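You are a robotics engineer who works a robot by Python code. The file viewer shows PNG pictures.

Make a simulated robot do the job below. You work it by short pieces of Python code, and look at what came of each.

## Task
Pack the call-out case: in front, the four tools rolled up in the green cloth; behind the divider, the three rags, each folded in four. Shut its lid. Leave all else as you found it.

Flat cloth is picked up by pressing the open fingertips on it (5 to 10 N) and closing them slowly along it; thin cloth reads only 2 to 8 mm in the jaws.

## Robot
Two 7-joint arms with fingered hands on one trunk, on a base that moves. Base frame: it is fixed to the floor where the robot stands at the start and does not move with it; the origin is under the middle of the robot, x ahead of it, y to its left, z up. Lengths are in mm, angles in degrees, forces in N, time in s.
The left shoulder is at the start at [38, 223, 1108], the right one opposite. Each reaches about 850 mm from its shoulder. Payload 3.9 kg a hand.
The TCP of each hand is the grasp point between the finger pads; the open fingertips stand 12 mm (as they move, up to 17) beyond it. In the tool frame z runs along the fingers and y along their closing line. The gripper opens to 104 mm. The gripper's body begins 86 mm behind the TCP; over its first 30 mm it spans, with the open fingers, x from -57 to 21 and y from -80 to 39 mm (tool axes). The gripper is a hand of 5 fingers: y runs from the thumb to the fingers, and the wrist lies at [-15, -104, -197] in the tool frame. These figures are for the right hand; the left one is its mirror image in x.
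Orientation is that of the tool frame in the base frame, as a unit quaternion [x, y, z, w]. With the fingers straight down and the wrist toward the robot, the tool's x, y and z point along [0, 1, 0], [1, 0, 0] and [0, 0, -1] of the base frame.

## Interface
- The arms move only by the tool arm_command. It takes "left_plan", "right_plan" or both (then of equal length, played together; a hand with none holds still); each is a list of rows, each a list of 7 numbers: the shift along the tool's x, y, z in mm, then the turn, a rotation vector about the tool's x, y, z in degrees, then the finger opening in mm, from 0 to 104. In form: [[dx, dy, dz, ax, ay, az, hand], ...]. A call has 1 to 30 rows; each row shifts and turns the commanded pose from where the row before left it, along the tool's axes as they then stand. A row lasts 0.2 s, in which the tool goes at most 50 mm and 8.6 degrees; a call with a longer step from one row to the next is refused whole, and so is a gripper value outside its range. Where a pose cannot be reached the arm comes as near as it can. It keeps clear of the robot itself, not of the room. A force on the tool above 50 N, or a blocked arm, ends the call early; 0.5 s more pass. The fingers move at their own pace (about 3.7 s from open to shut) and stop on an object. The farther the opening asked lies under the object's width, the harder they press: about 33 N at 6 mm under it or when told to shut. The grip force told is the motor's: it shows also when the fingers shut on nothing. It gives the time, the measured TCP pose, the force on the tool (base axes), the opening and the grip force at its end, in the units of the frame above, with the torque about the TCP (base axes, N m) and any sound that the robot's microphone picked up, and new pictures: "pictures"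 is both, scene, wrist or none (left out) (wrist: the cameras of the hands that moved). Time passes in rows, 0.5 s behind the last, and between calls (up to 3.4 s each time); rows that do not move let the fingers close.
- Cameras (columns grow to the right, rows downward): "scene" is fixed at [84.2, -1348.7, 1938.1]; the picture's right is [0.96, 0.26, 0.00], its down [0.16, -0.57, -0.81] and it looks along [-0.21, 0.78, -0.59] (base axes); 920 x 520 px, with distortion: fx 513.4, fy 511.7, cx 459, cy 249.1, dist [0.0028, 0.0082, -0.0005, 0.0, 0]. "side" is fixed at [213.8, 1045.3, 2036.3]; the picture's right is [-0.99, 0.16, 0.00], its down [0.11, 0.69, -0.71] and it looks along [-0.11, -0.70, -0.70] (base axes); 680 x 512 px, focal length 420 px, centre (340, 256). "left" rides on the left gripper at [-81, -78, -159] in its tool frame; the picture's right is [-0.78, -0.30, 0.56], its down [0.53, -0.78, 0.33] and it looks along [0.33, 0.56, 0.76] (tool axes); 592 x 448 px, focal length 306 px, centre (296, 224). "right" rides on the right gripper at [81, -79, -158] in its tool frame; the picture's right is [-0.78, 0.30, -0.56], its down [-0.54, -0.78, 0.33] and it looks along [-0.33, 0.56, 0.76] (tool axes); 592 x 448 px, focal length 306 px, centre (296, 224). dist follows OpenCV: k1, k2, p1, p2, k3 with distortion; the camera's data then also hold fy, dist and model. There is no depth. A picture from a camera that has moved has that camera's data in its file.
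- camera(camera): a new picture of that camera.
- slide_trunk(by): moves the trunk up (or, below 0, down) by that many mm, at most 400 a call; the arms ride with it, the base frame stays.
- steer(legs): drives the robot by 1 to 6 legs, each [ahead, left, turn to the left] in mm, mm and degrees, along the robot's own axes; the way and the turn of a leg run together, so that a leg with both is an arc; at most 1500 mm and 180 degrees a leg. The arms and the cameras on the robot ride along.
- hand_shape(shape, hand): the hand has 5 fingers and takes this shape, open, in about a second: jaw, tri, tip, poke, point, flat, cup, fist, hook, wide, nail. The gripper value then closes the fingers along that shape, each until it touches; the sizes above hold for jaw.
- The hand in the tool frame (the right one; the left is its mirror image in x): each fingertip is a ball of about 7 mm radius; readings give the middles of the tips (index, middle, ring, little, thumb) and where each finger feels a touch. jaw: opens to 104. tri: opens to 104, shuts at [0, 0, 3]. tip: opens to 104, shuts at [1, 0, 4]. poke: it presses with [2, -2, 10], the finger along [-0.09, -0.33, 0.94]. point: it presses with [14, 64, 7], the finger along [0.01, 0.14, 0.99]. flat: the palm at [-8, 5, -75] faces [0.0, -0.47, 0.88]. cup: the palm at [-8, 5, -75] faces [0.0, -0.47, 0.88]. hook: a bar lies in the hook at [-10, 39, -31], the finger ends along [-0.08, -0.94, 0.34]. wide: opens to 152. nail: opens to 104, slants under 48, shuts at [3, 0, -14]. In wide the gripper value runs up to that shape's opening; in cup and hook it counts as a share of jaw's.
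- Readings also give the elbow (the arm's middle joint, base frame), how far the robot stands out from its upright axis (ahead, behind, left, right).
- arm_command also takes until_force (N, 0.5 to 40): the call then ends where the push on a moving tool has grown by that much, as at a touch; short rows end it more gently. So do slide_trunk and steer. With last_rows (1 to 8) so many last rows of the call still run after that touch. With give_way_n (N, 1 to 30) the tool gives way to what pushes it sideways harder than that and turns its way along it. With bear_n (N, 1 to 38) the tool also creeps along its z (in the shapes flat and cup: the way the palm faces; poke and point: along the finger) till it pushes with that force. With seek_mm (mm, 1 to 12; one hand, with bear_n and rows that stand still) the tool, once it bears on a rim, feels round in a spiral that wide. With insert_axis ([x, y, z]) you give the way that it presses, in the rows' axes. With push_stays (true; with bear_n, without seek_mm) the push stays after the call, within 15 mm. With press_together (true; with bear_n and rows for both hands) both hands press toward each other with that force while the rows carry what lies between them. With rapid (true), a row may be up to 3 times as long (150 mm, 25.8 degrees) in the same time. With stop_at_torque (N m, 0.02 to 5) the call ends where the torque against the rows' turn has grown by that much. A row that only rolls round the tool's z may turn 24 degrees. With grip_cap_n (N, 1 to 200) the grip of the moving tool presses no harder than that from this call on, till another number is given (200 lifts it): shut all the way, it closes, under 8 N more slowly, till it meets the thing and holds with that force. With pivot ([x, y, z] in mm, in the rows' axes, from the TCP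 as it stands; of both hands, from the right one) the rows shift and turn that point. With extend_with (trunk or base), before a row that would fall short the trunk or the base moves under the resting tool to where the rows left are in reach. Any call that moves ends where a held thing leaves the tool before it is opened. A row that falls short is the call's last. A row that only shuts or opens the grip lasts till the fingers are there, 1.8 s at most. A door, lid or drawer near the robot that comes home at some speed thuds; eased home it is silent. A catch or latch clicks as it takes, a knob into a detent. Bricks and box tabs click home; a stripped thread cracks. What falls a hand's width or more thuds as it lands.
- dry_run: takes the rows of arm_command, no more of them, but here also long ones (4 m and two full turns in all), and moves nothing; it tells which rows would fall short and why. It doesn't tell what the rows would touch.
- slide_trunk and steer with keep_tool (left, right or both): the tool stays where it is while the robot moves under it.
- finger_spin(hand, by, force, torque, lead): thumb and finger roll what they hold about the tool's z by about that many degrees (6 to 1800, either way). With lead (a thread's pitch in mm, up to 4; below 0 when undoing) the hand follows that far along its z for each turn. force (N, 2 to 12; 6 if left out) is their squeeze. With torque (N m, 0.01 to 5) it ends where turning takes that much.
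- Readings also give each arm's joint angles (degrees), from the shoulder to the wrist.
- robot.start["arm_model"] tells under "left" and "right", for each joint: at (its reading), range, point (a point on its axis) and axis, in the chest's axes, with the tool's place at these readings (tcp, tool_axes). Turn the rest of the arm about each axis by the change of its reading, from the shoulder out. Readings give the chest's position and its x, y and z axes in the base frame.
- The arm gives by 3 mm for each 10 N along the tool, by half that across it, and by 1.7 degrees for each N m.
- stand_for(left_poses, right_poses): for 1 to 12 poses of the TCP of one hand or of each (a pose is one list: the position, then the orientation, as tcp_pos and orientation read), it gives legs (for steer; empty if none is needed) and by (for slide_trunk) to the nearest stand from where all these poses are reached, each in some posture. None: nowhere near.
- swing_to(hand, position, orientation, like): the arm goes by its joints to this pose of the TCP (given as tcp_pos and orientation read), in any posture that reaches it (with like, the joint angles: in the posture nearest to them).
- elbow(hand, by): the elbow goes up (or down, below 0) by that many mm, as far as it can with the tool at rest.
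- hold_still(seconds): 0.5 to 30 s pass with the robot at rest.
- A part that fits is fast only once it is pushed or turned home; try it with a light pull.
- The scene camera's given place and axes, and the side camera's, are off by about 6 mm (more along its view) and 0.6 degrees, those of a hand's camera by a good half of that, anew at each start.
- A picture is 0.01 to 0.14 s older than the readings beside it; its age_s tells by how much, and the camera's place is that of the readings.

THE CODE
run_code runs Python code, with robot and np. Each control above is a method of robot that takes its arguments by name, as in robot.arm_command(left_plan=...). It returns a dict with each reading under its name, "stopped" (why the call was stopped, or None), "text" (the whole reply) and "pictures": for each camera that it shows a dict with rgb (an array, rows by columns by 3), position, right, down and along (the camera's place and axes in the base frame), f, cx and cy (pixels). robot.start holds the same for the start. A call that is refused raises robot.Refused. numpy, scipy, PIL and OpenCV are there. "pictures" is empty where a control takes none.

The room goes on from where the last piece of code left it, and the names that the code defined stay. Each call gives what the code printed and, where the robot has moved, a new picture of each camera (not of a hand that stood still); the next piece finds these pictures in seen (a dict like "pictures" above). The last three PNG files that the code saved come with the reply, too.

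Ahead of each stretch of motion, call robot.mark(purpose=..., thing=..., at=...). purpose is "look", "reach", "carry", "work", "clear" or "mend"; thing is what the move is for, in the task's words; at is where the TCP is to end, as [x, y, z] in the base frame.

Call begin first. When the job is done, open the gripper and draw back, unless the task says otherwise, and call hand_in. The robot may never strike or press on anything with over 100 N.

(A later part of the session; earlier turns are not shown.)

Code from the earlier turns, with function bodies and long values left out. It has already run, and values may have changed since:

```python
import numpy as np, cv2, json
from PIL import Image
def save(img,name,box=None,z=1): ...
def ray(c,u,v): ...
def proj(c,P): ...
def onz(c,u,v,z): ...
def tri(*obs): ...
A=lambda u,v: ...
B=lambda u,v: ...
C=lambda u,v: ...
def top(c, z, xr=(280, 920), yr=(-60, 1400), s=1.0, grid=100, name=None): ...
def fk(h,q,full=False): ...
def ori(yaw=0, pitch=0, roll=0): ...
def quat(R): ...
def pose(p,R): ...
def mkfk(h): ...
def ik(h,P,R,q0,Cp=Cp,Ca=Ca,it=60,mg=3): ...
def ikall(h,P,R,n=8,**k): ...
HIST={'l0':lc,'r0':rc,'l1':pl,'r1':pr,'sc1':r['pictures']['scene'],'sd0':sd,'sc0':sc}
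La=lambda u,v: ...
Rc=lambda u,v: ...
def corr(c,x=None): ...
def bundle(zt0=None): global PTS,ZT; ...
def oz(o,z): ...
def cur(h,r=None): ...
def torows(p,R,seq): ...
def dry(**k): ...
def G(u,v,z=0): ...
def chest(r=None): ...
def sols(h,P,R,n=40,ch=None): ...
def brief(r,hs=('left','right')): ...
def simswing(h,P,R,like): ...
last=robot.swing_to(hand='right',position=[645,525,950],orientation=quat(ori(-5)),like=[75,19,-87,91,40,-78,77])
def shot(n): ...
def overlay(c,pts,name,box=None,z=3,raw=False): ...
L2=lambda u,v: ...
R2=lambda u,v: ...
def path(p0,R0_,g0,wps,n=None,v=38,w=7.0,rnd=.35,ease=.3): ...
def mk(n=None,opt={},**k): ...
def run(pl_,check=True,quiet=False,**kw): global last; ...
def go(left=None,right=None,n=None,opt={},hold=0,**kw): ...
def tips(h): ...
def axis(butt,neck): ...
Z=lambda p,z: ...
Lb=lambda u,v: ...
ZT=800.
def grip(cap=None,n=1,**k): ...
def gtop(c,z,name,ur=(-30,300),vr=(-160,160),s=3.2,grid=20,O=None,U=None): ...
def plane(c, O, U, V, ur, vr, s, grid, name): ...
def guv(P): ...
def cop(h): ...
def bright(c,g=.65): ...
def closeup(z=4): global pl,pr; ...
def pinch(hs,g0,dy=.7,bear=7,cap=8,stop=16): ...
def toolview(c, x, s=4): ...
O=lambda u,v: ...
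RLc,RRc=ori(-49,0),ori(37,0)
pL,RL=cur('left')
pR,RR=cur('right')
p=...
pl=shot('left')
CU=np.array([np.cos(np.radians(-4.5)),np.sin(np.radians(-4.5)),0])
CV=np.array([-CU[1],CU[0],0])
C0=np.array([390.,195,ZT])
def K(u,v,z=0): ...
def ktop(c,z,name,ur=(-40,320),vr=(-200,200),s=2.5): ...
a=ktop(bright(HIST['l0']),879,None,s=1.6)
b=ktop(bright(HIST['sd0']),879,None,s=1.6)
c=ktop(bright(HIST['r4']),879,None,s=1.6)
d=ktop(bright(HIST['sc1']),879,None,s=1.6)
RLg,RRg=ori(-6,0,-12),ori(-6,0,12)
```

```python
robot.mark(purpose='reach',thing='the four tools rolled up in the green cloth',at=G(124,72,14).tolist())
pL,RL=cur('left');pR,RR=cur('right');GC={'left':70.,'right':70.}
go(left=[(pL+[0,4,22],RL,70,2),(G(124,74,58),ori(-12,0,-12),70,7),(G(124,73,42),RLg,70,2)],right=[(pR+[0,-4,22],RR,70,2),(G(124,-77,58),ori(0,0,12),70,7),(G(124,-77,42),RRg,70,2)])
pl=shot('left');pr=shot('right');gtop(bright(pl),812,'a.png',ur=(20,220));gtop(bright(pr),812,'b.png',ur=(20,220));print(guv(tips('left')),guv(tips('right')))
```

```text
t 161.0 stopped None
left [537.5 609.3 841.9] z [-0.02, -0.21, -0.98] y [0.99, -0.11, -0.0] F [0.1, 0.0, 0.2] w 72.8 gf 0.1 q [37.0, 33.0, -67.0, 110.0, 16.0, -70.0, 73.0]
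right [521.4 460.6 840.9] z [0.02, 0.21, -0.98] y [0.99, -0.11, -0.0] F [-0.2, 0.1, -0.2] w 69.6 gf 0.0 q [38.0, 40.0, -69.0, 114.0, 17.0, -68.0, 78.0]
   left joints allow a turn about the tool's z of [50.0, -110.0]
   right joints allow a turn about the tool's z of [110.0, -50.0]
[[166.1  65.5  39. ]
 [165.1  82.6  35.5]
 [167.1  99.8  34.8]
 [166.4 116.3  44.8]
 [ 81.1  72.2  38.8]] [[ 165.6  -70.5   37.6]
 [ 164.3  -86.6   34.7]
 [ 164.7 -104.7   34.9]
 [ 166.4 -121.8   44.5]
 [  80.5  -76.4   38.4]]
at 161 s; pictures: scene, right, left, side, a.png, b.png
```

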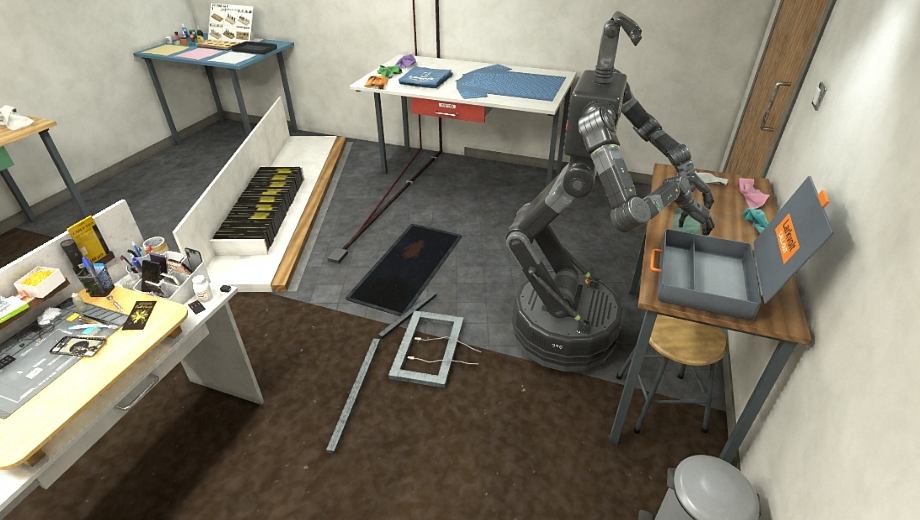

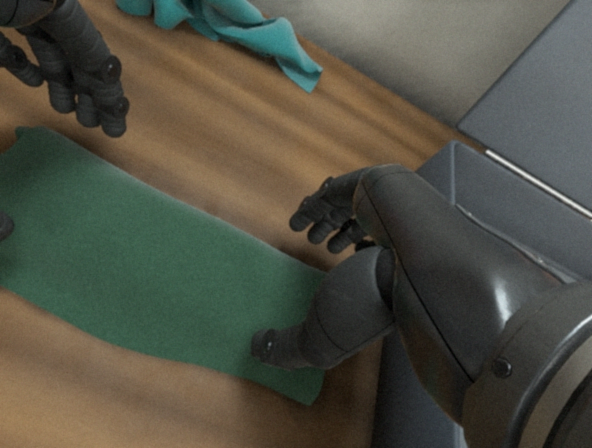

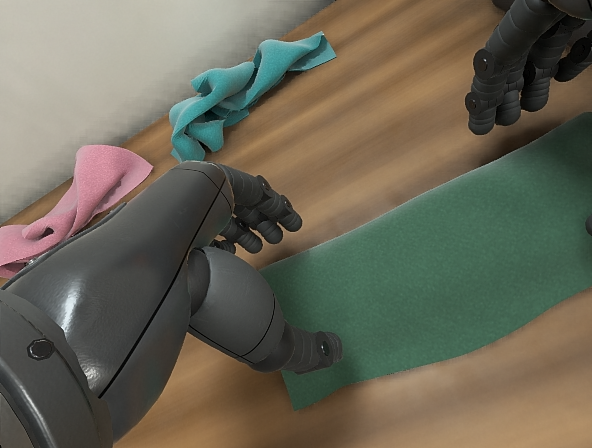

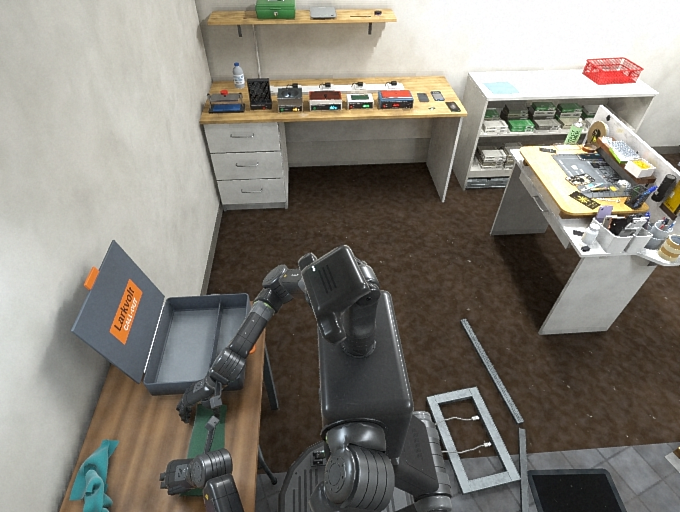

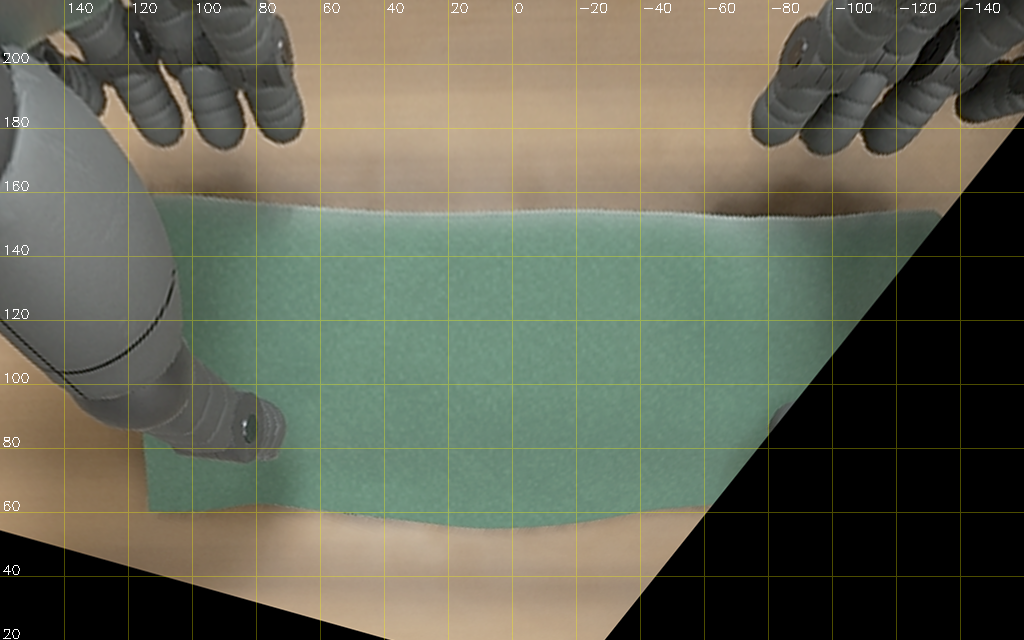

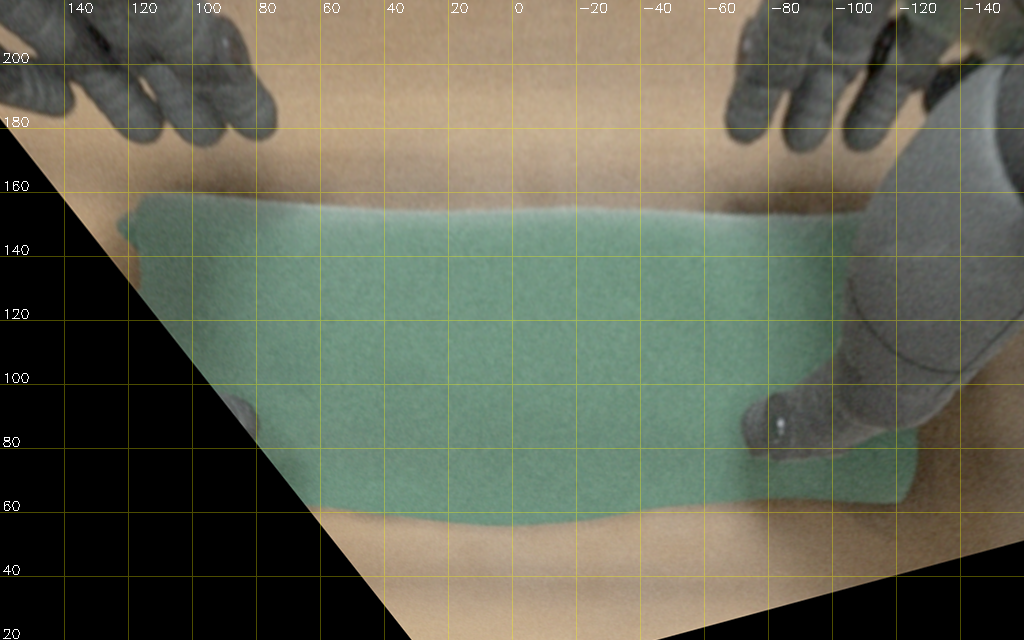

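```python
go(left=[(G(121,72,14),RLg,70)],right=[(G(119.5,-76,14),RRg,70)],n=5)
grip(cap=8,n=2,left=20,right=20)
print(guv(tips('left')),guv(tips('right')))
closeup()
```

```text
t 162.5 stopped None
left [535.1 609.  814.9] z [-0.02, -0.2, -0.98] y [0.99, -0.11, -0.0] F [-0.4, 0.0, 0.4] w 67.6 gf 0.1 q [35.0, 32.0, -68.0, 107.0, 13.0, -67.0, 74.0]
right [518.2 462.2 814.6] z [0.03, 0.2, -0.98] y [0.99, -0.11, 0.0] F [-0.5, 0.5, 1.2] w 69.2 gf 0.1 q [35.0, 39.0, -70.0, 111.0, 13.0, -65.0, 78.0]
   left joints allow a turn about the tool's z of [50.0, -120.0]
   right joints allow a turn about the tool's z of [110.0, -50.0]
   right_touch [None, [-15.1, 40.9, 11.8], None, None, None]
t 164.3 stopped None
left [535.1 608.5 816.1] z [-0.02, -0.21, -0.98] y [0.99, -0.11, 0.0] F [-0.7, -1.0, 2.9] w 23.6 gf 8.0 q [35.0, 32.0, -68.0, 107.0, 13.0, -67.0, 74.0]
right [518.5 462.3 815.2] z [0.02, 0.21, -0.98] y [0.99, -0.11, 0.0] F [0.8, 1.2, 3.0] w 26.8 gf 8.2 q [35.0, 39.0, -70.0, 111.0, 13.0, -65.0, 78.0]
   left joints allow a turn about the tool's z of [50.0, -120.0]
   right joints allow a turn about the tool's z of [110.0, -50.0]
   left_mean force [-0.29, -0.21, 1.27]
   right_mean force [0.23, 0.35, 1.93]
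[[139.7  65.2  13.8]
 [137.5  82.   11.5]
 [134.4  98.3  10.1]
 [136.4 115.6  18.5]
 [103.9  69.7  14.8]] [[ 139.3  -68.9   13.3]
 [ 137.1  -85.3   10. ]
 [ 133.8 -102.8    8.5]
 [ 134.2 -120.5   17.9]
 [ 100.8  -74.    14.6]]
at 164 s; pictures: scene, right, left, side, a.png, b.png
```

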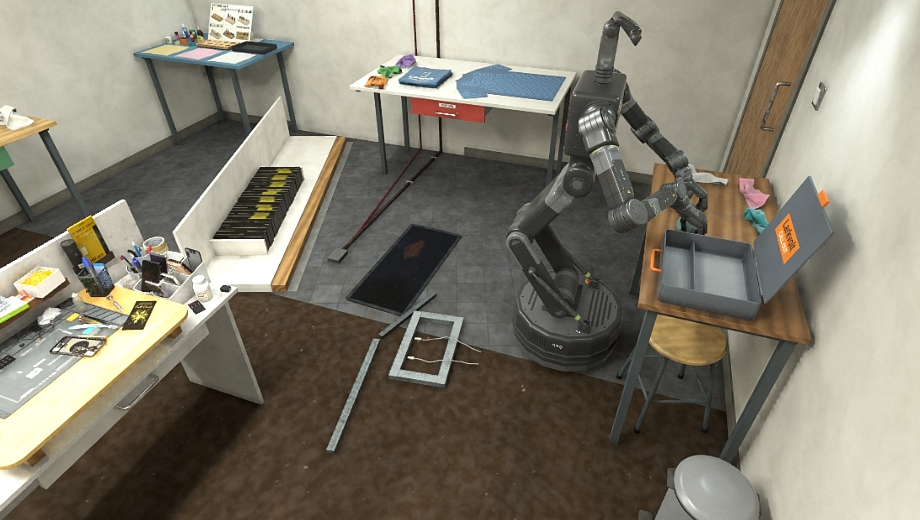

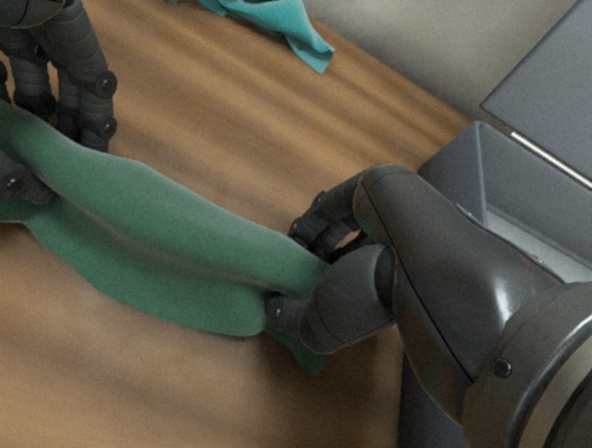

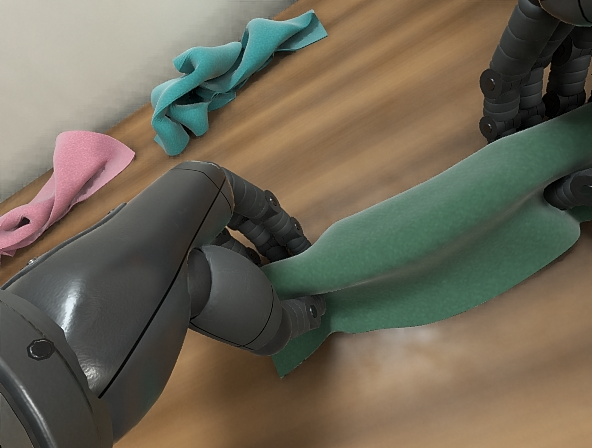

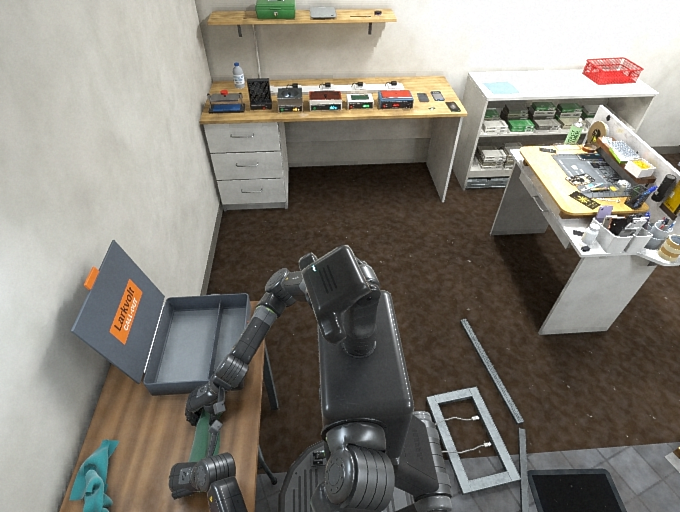

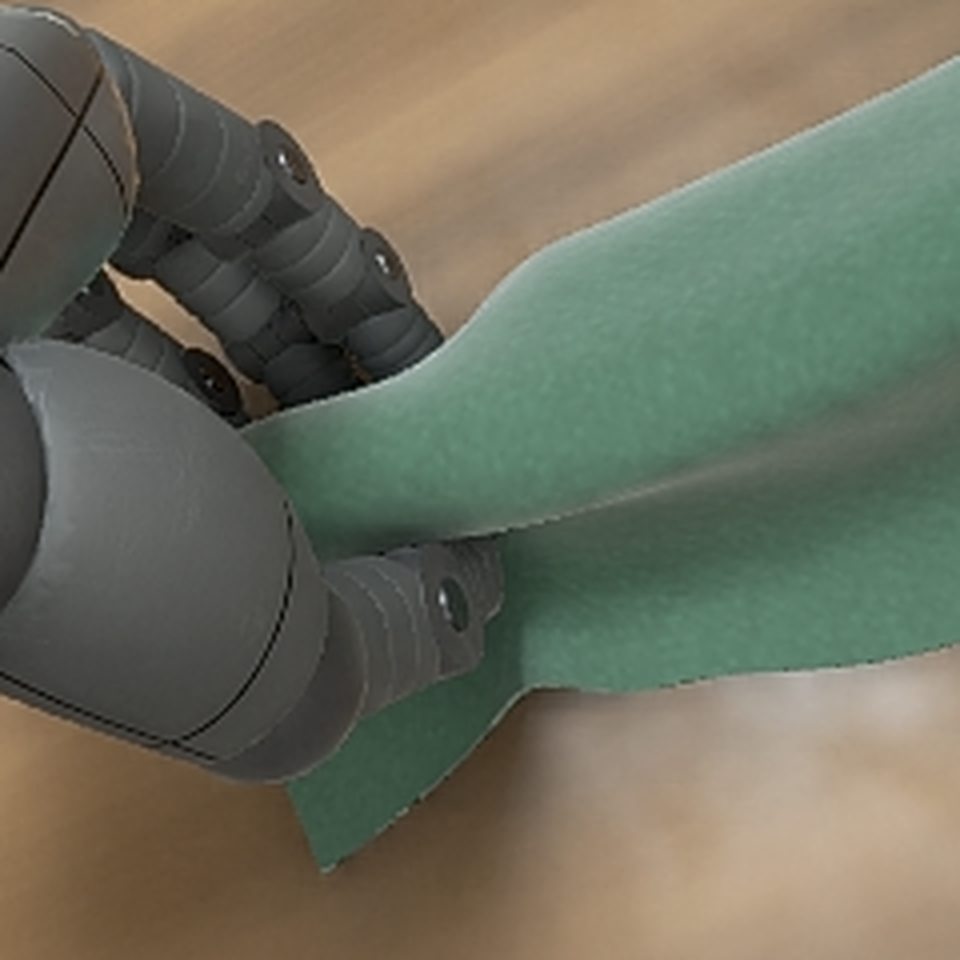

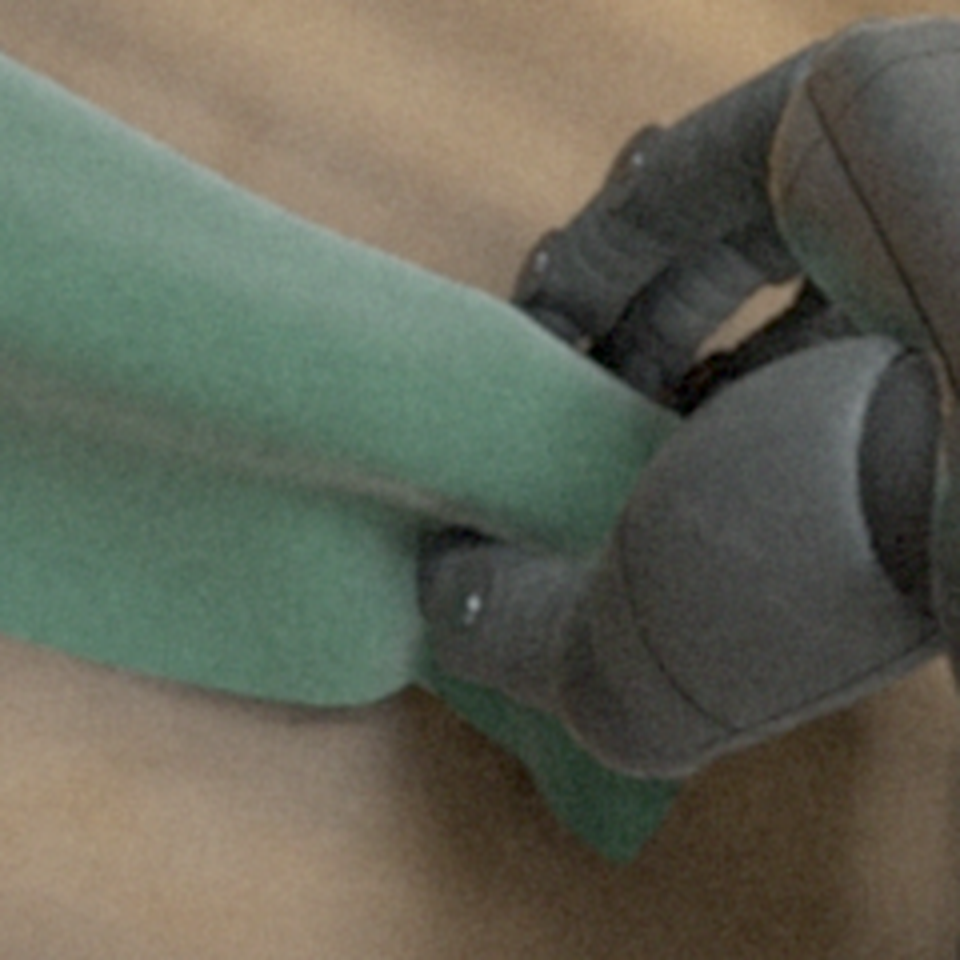

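```python
robot.mark(purpose='carry',thing='the four tools rolled up in the green cloth',at=G(95,72,130).tolist())
grip(cap=11,left=12,right=12,quiet=True)
pL,RL=cur('left');pR,RR=cur('right')
go(left=[(pL+[0,0,20],RL,12,3),(pL+[0,0,55],RL,12,3)],right=[(pR+[0,0,20],RR,12,3),(pR+[0,0,55],RR,12,3)])
pl=shot('left');pr=shot('right');save(bright(shot('side'))['rgb'],'a.png',(140,360,280,510),7);save(bright(shot('scene'))['rgb'],'b.png',(650,170,740,245),10)
```

```text
t 165.1 stopped None
left [534.9 608.6 816.9] z [-0.02, -0.21, -0.98] y [0.99, -0.11, 0.0] F [-0.4, -0.5, 4.0] w 20.0 gf 10.9 q [35.0, 32.0, -68.0, 107.0, 13.0, -67.0, 74.0]
right [518.5 462.4 816.2] z [0.02, 0.2, -0.98] y [0.99, -0.11, 0.0] F [0.9, 0.7, 3.8] w 22.4 gf 11.2 q [35.0, 39.0, -70.0, 111.0, 13.0, -65.0, 78.0]
   left joints allow a turn about the tool's z of [50.0, -120.0]
   right joints allow a turn about the tool's z of [110.0, -50.0]
   left_mean force [-0.46, -0.57, 3.69]
   right_mean force [0.91, 0.65, 3.54]
t 167.2 stopped None
left [535.7 609.  869.5] z [-0.02, -0.2, -0.98] y [0.99, -0.11, -0.0] F [-0.3, 0.7, -0.9] w 12.4 gf 8.0 q [39.0, 33.0, -66.0, 114.0, 18.0, -74.0, 73.0]
right [518.6 462.2 869.4] z [0.02, 0.2, -0.98] y [0.99, -0.11, -0.0] F [0.2, -0.9, -0.9] w 8.4 gf 2.0 q [40.0, 40.0, -68.0, 118.0, 19.0, -72.0, 78.0]
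   left joints allow a turn about the tool's z of [60.0, -100.0]
   right joints allow a turn about the tool's z of [100.0, -50.0]
at 167 s; pictures: scene, right, left, side, a.png, b.png
```

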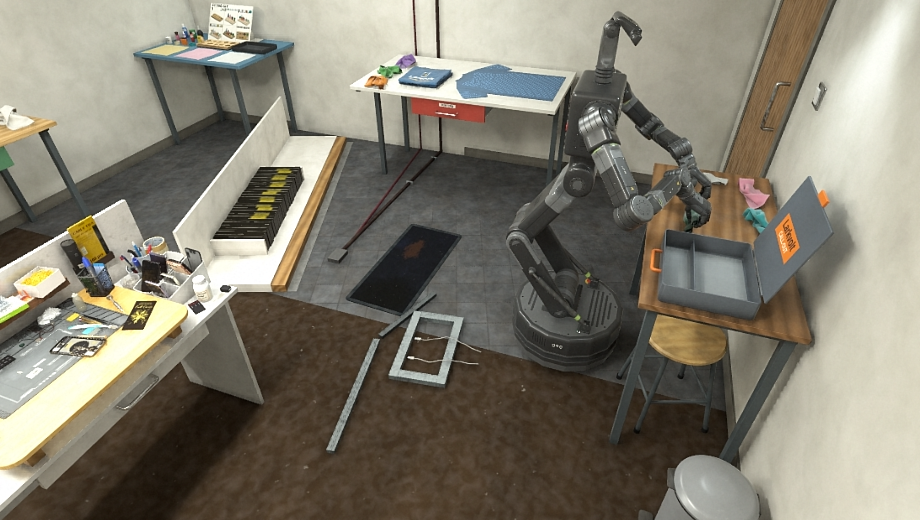

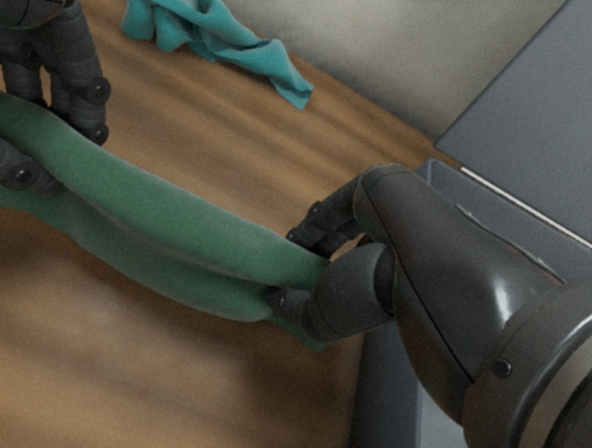

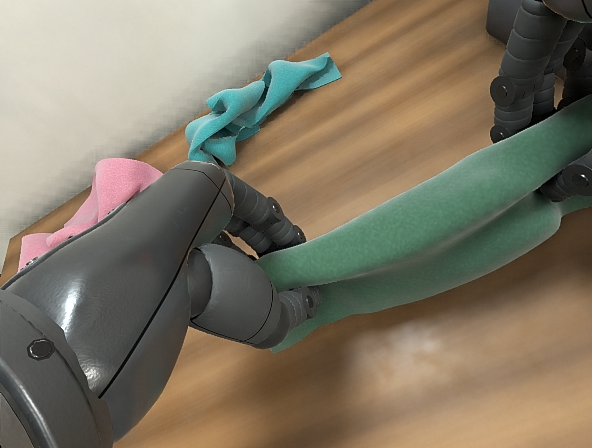

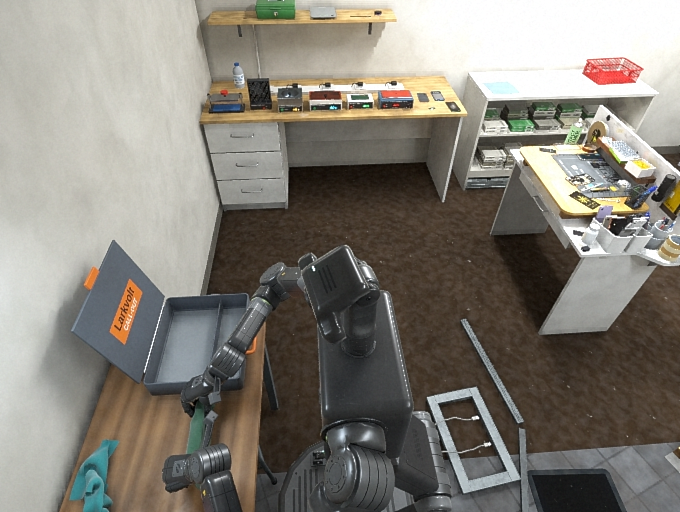

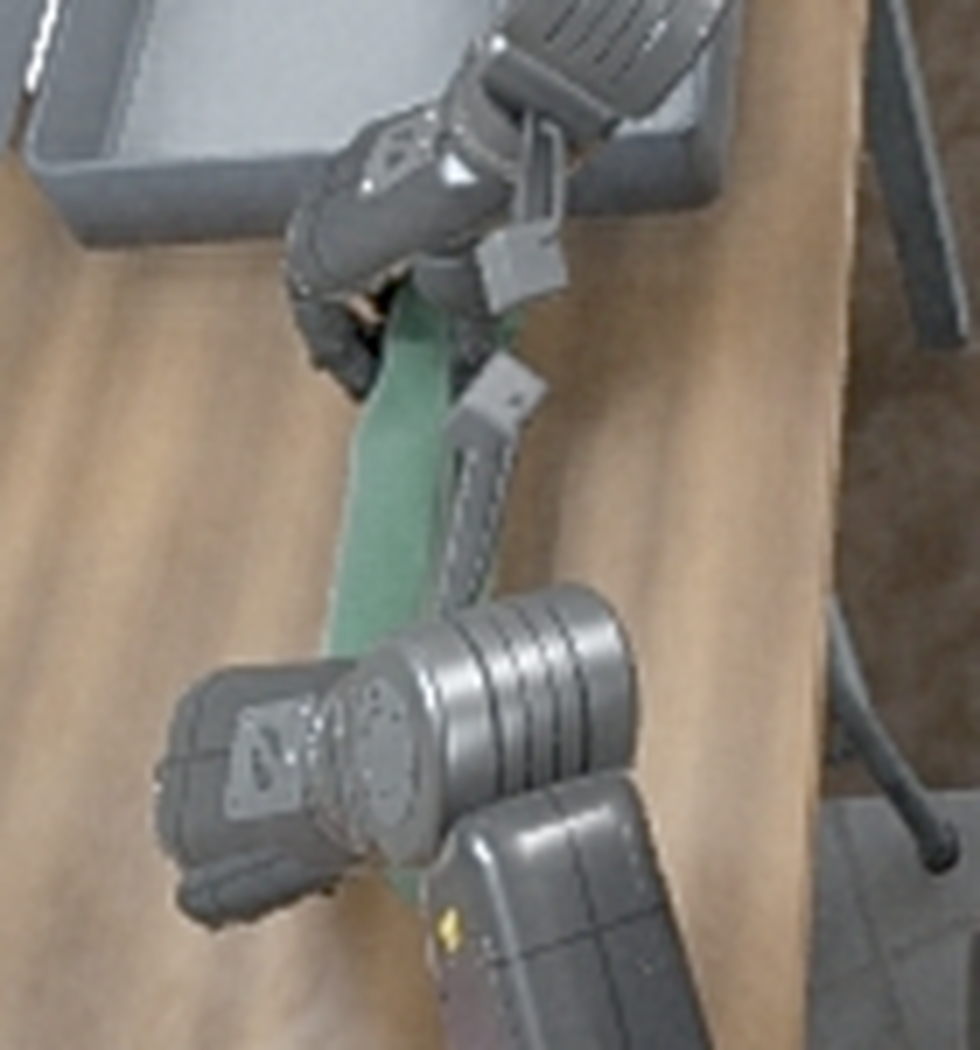

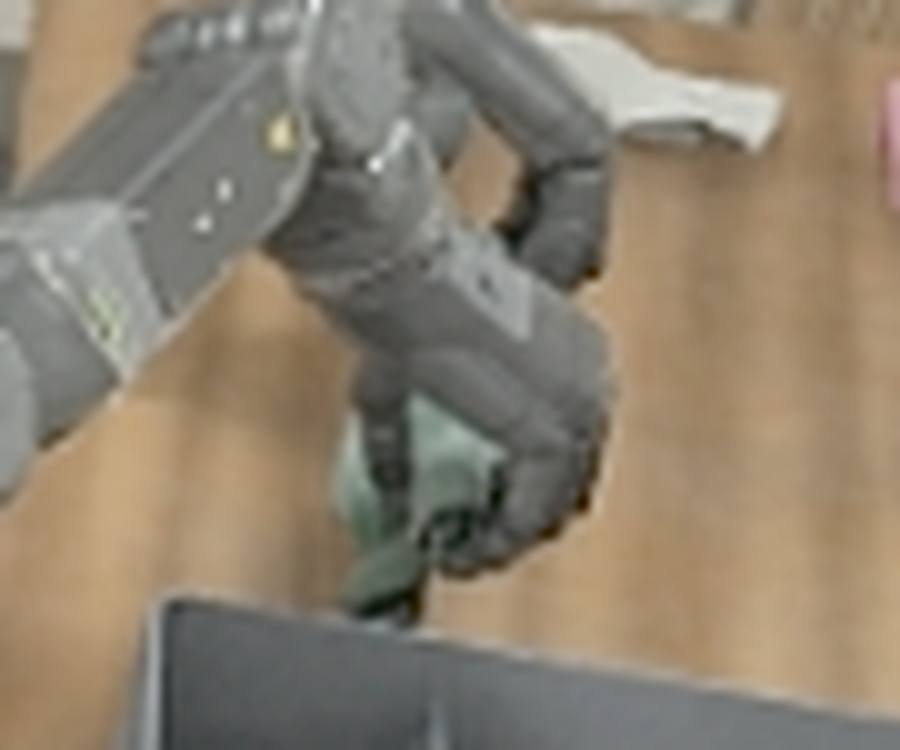

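```python
print(last['text'])
sc=shot('scene'); sd=shot('side')
save(sc['rgb'],'a.png',(380,100,800,400),2.5)
save(sd['rgb'],'b.png',(0,50,420,400),2.5)
```

```text
clock: 167.2
left_tcp_pos: [535.7, 609.0, 869.5]
left_orientation: [0.74, 0.664, -0.077, 0.069]
left_wrist_force: [-0.3, 0.7, -0.9]
left_moment: [0.03, -0.05, 0.0]
left_gripper_width: 12.4
left_grip_force: 8.0
left_shape: jaw
left_fingertips: [[-5.7, 10.5, 3.8], [11.1, 12.3, 4.3], [27.5, 8.0, 0.9], [41.9, 9.0, -11.8], [-0.5, -12.2, 1.8]]
left_joint angles: [39.2, 33.0, -66.0, 114.0, 18.4, -74.4, 73.0]
left_elbow: [335.0, 959.0, 1029.0]
right_tcp_pos: [518.6, 462.2, 869.4]
right_orientation: [0.74, 0.664, 0.076, -0.069]
right_wrist_force: [0.2, -0.9, -0.9]
right_moment: [0.03, -0.02, -0.04]
right_gripper_width: 8.4
right_grip_force: 2.0
right_shape: jaw
right_fingertips: [[5.1, 10.8, 4.2], [-10.5, 8.3, 3.0], [-27.8, 3.7, 0.2], [-43.1, 6.8, -11.6], [0.5, -14.6, 3.7]]
right_joint angles: [40.1, 40.5, -67.8, 117.6, 19.2, -72.5, 77.6]
right_elbow: [259.0, 155.0, 1050.0]
left joints allow a turn about the tool's z of: [60.0, -100.0]
right joints allow a turn about the tool's z of: [100.0, -50.0]
trunk travel left (down, up): [-359.0, 32.0]
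robot x, y, heading: [108.1, 591.7, -4.6]
stands out: [480.0, 330.0, 460.0, 500.0]
chest position: [81.3, 592.1, 1245.2]
chest axes: [[0.9968, -0.0795, -0.0056], [0.0795, 0.9968, 0.0002], [0.0056, -0.0006, 1.0]]
at 167 s; pictures: a.png, b.png
```

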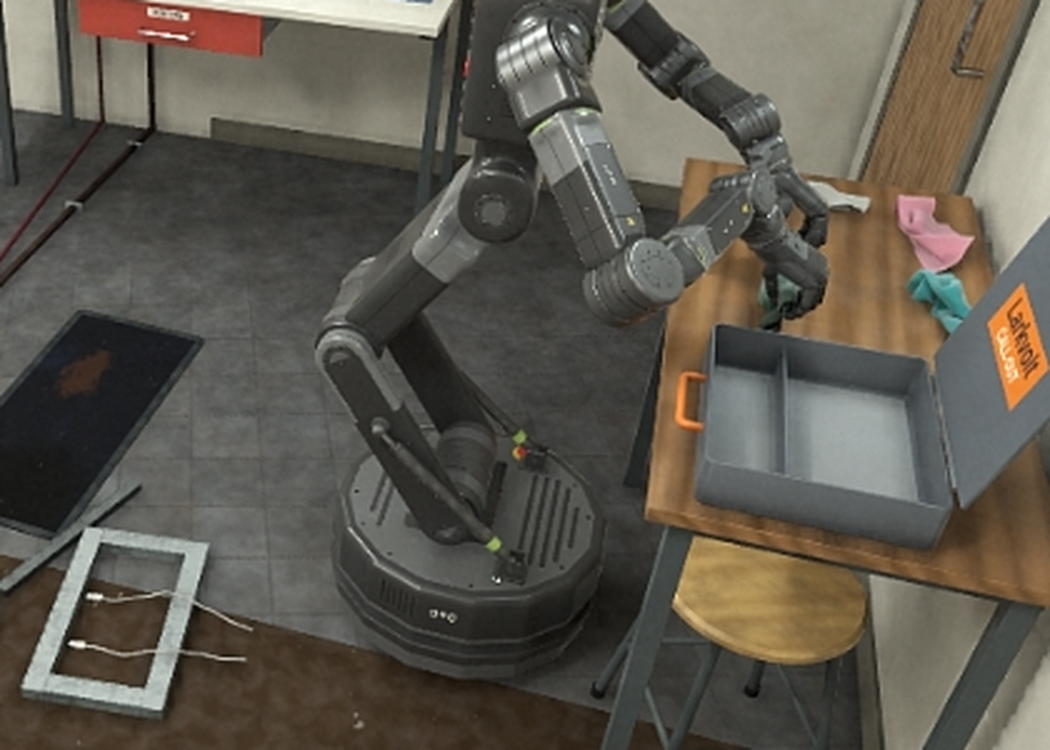

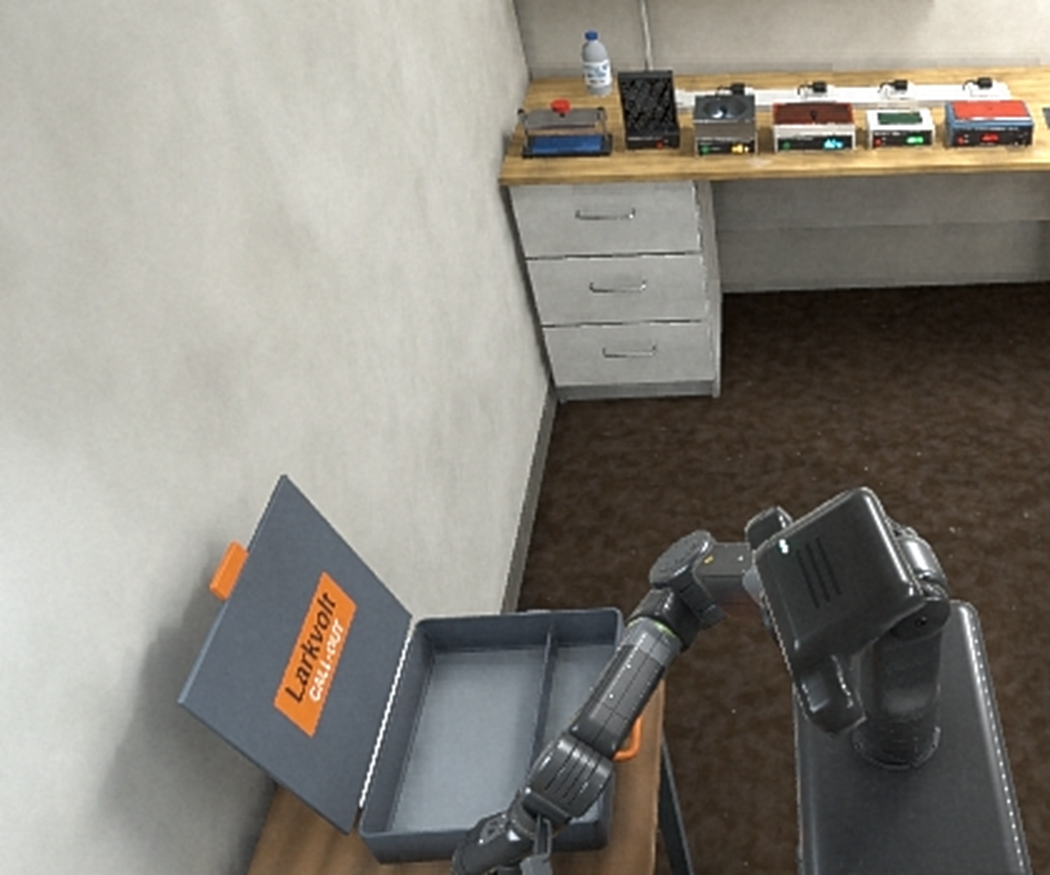

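```python
pl=shot('left');pr=shot('right')
save(bright(pl,.8)['rgb'],'a.png',None,2);save(bright(pr,.7)['rgb'],'b.png',None,2)
sd=shot('side');save(sd['rgb'],'c.png',(60,340,340,512),4)
```

```text
at 167 s; pictures: a.png, b.png, c.png
```

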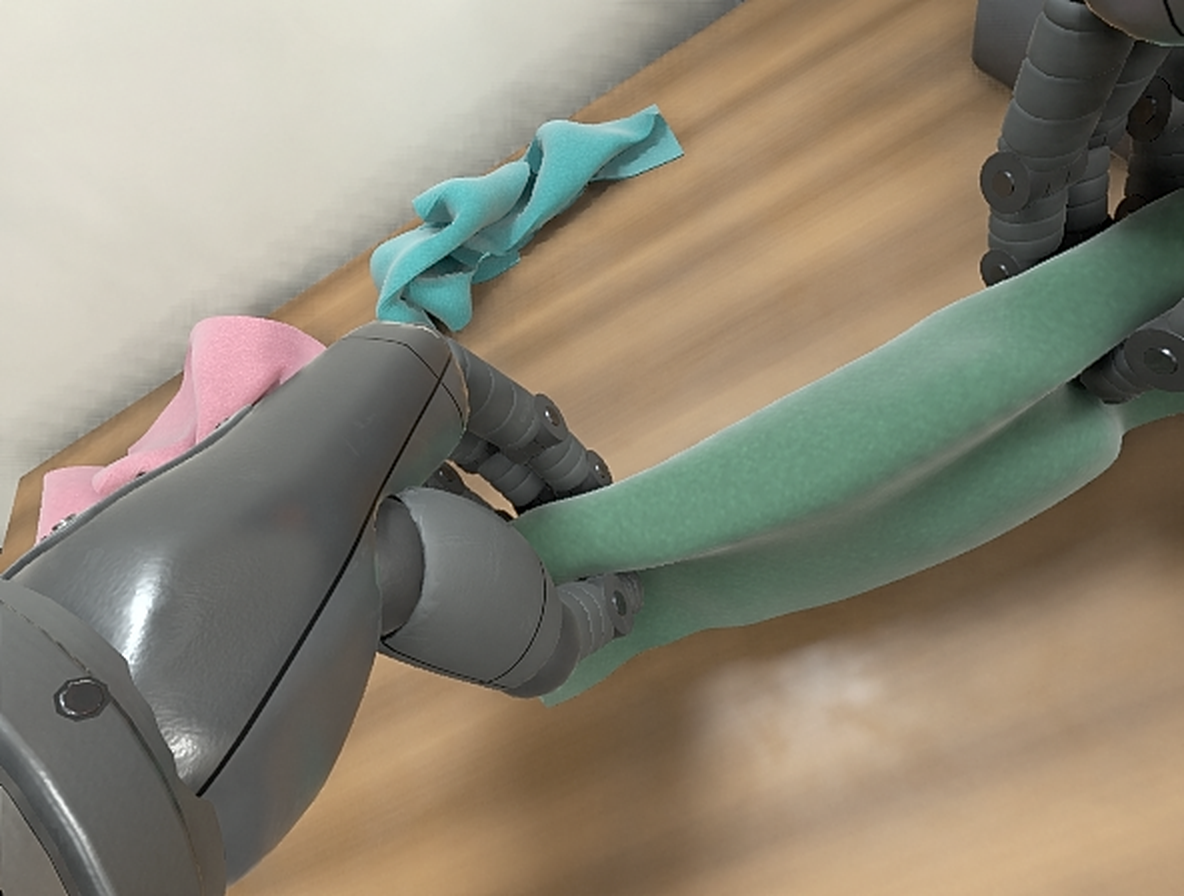

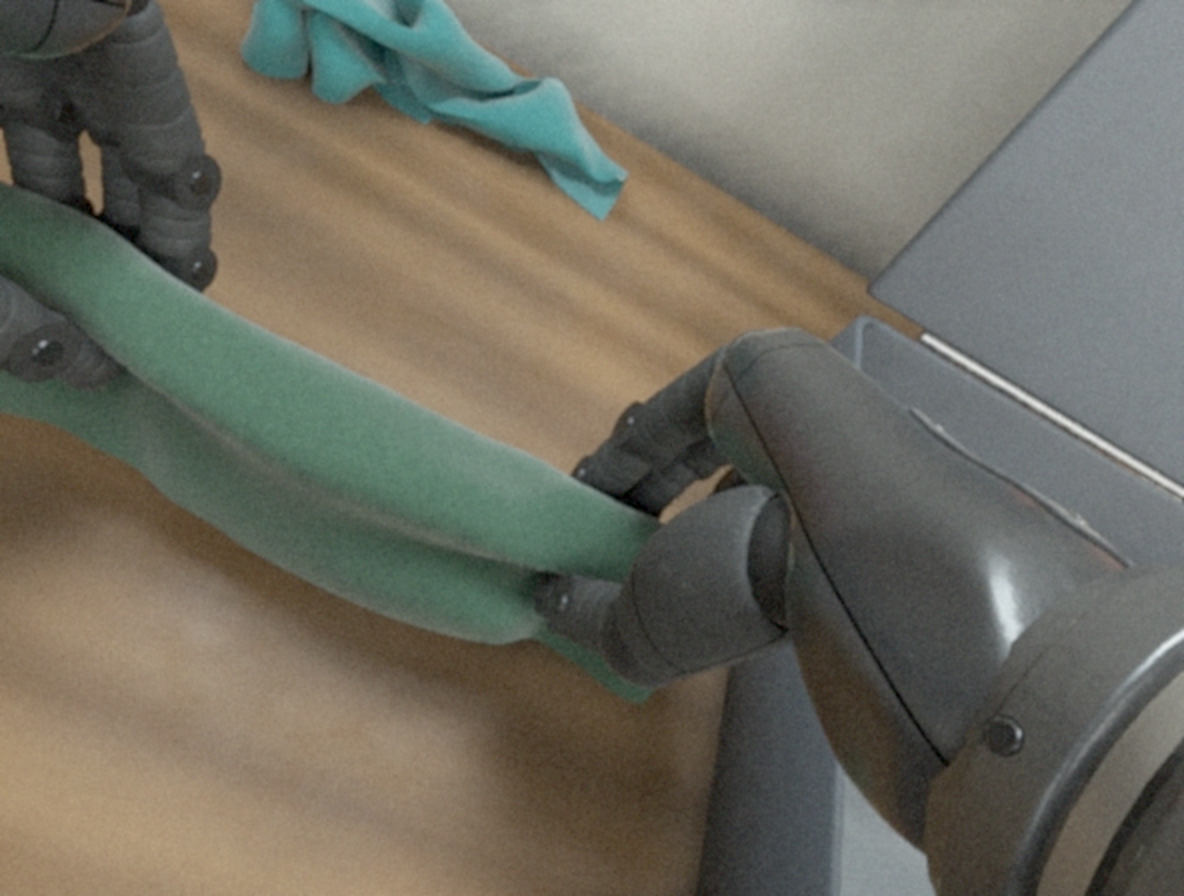

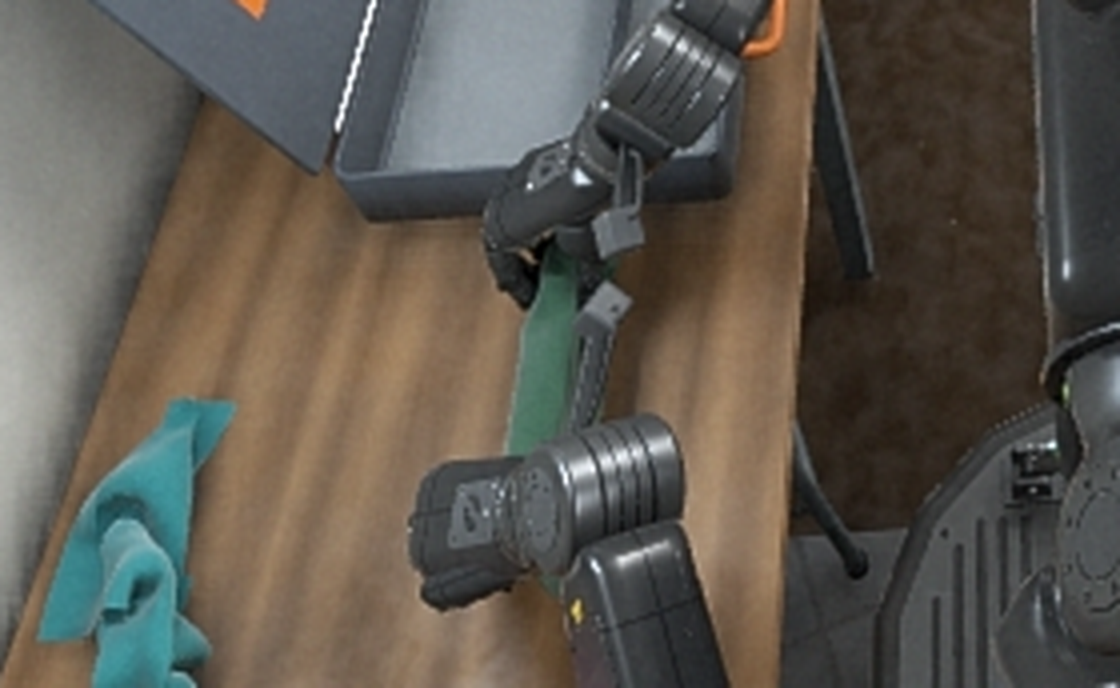

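```python
(pL,RL),(pR,RR)=cur('left'),cur('right')
mid=(pL+pR)/2; half=np.linalg.norm(pL-pR)/2; print(mid,half)
hd=np.radians(last['robot x, y, heading'][2]); A=np.array([np.cos(hd),np.sin(hd),0]); Lf=np.array([-np.sin(hd),np.cos(hd),0])
leg=[-15,-235,0]
tgt=K(62,10,142); m1=tgt-A*leg[0]-Lf*leg[1]; print(m1)
robot.mark(purpose='carry',thing='the tools rolled up in the green cloth',at=K(58,10,25).round().tolist())
GC['left']=GC['right']=2
go(left=[(pL+[0,0,60],RL,2),(m1+CV*half,ori(-4.5,0,-12),2)],right=[(pR+[0,0,60],RR,2),(m1-CV*half,ori(-4.5,0,12),2)],opt=dict(v=25),grip_cap_n=9)
closeup(3)
```

```text
[527.2 535.6 869.5] 73.896312492573
[486.4 433.1 942. ]
t 169.5 stopped None
left [492.3 506.3 942. ] z [-0.01, -0.21, -0.98] y [1.0, -0.08, 0.0] F [-0.4, 0.9, -0.6] w 8.4 gf 9.0 q [47.0, 14.0, -69.0, 116.0, 16.0, -96.0, 81.0]
right [480.1 358.9 941.6] z [0.02, 0.2, -0.98] y [1.0, -0.08, 0.0] F [0.3, -0.9, -0.9] w 1.2 gf 7.7 q [40.0, 64.0, -59.0, 132.0, 36.0, -66.0, 71.0]
   left joints allow a turn about the tool's z of [250.0, -80.0]
   right joints allow a turn about the tool's z of [100.0, -230.0]
at 170 s; pictures: scene, right, left, side, a.png, b.png
```

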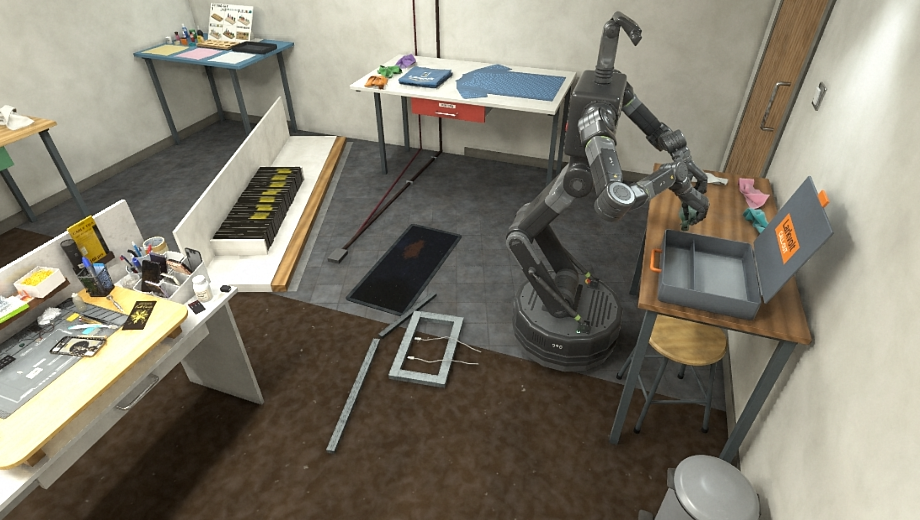

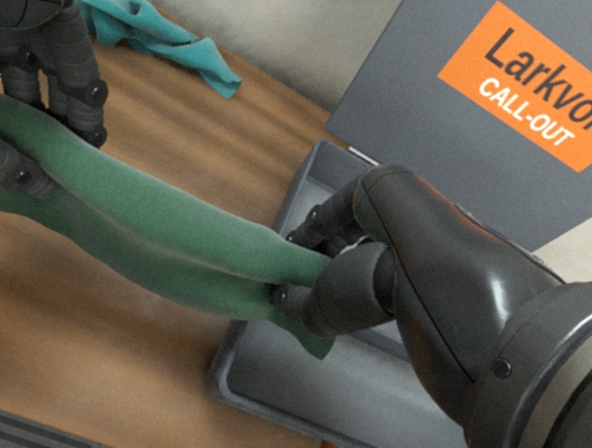

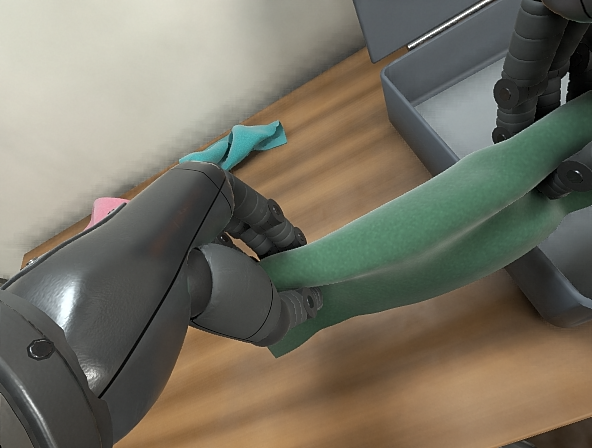

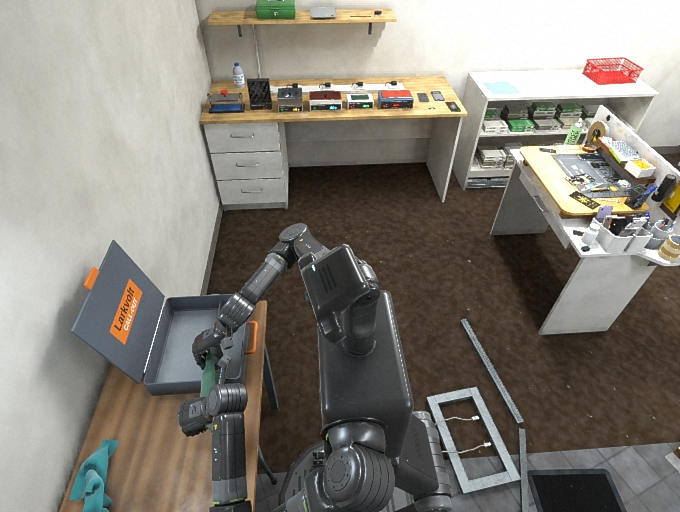

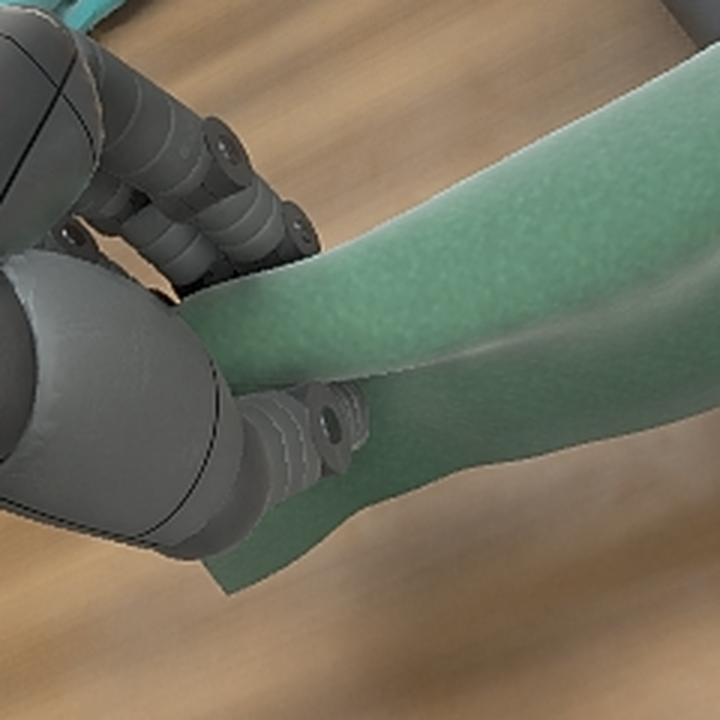

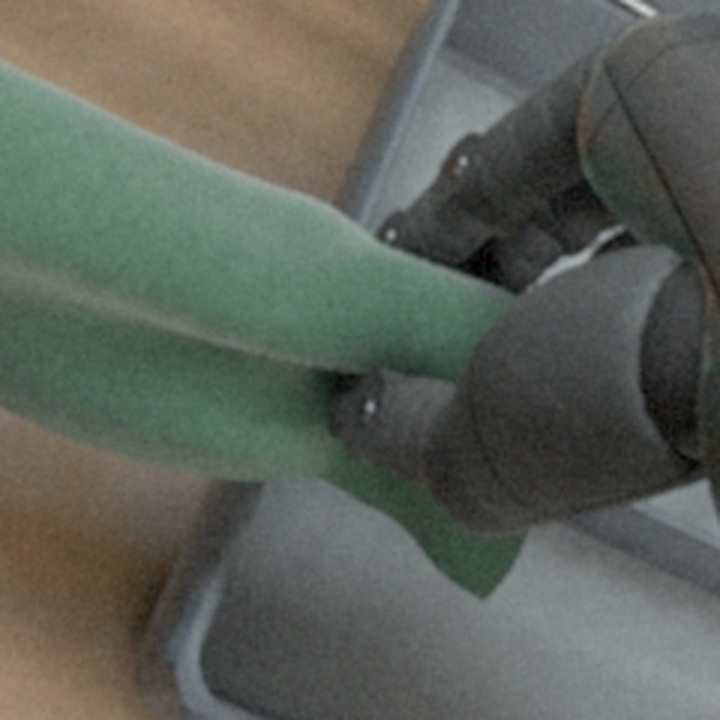

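```python
last=robot.steer(legs=[leg]);brief(last);print(last['robot x, y, heading'])
pl=shot('left');pr=shot('right')
save(bright(pl,.8)['rgb'],'a.png',None,2);save(bright(pr,.7)['rgb'],'b.png',None,2)
def kuv(p): d=np.array(p)-C0; return np.round([d@CU,d@CV,d[2]],1)
for h in('left','right'):print(h,kuv(cur(h)[0]))
sc=shot('scene');save(sc['rgb'],'c.png',(620,170,800,330),6)
```

```text
t 178.4 stopped None
left [457.4 266.7 942.1] z [-0.02, -0.2, -0.98] y [1.0, -0.08, 0.0] F [-0.6, 1.1, -0.4] w 8.4 gf 9.1 q [47.0, 14.0, -69.0, 116.0, 16.0, -97.0, 81.0]
right [445.1 119.3 941.5] z [0.02, 0.2, -0.98] y [1.0, -0.08, -0.0] F [0.6, -1.0, -0.9] w 0.0 gf 9.1 q [40.0, 64.0, -59.0, 132.0, 36.0, -66.0, 71.0]
[72.6, 353.3, -4.9]
left [ 61.6  76.8 142.1]
right [ 60.9 -71.1 141.5]
at 178 s; pictures: scene, right, left, side, a.png, b.png, c.png
```

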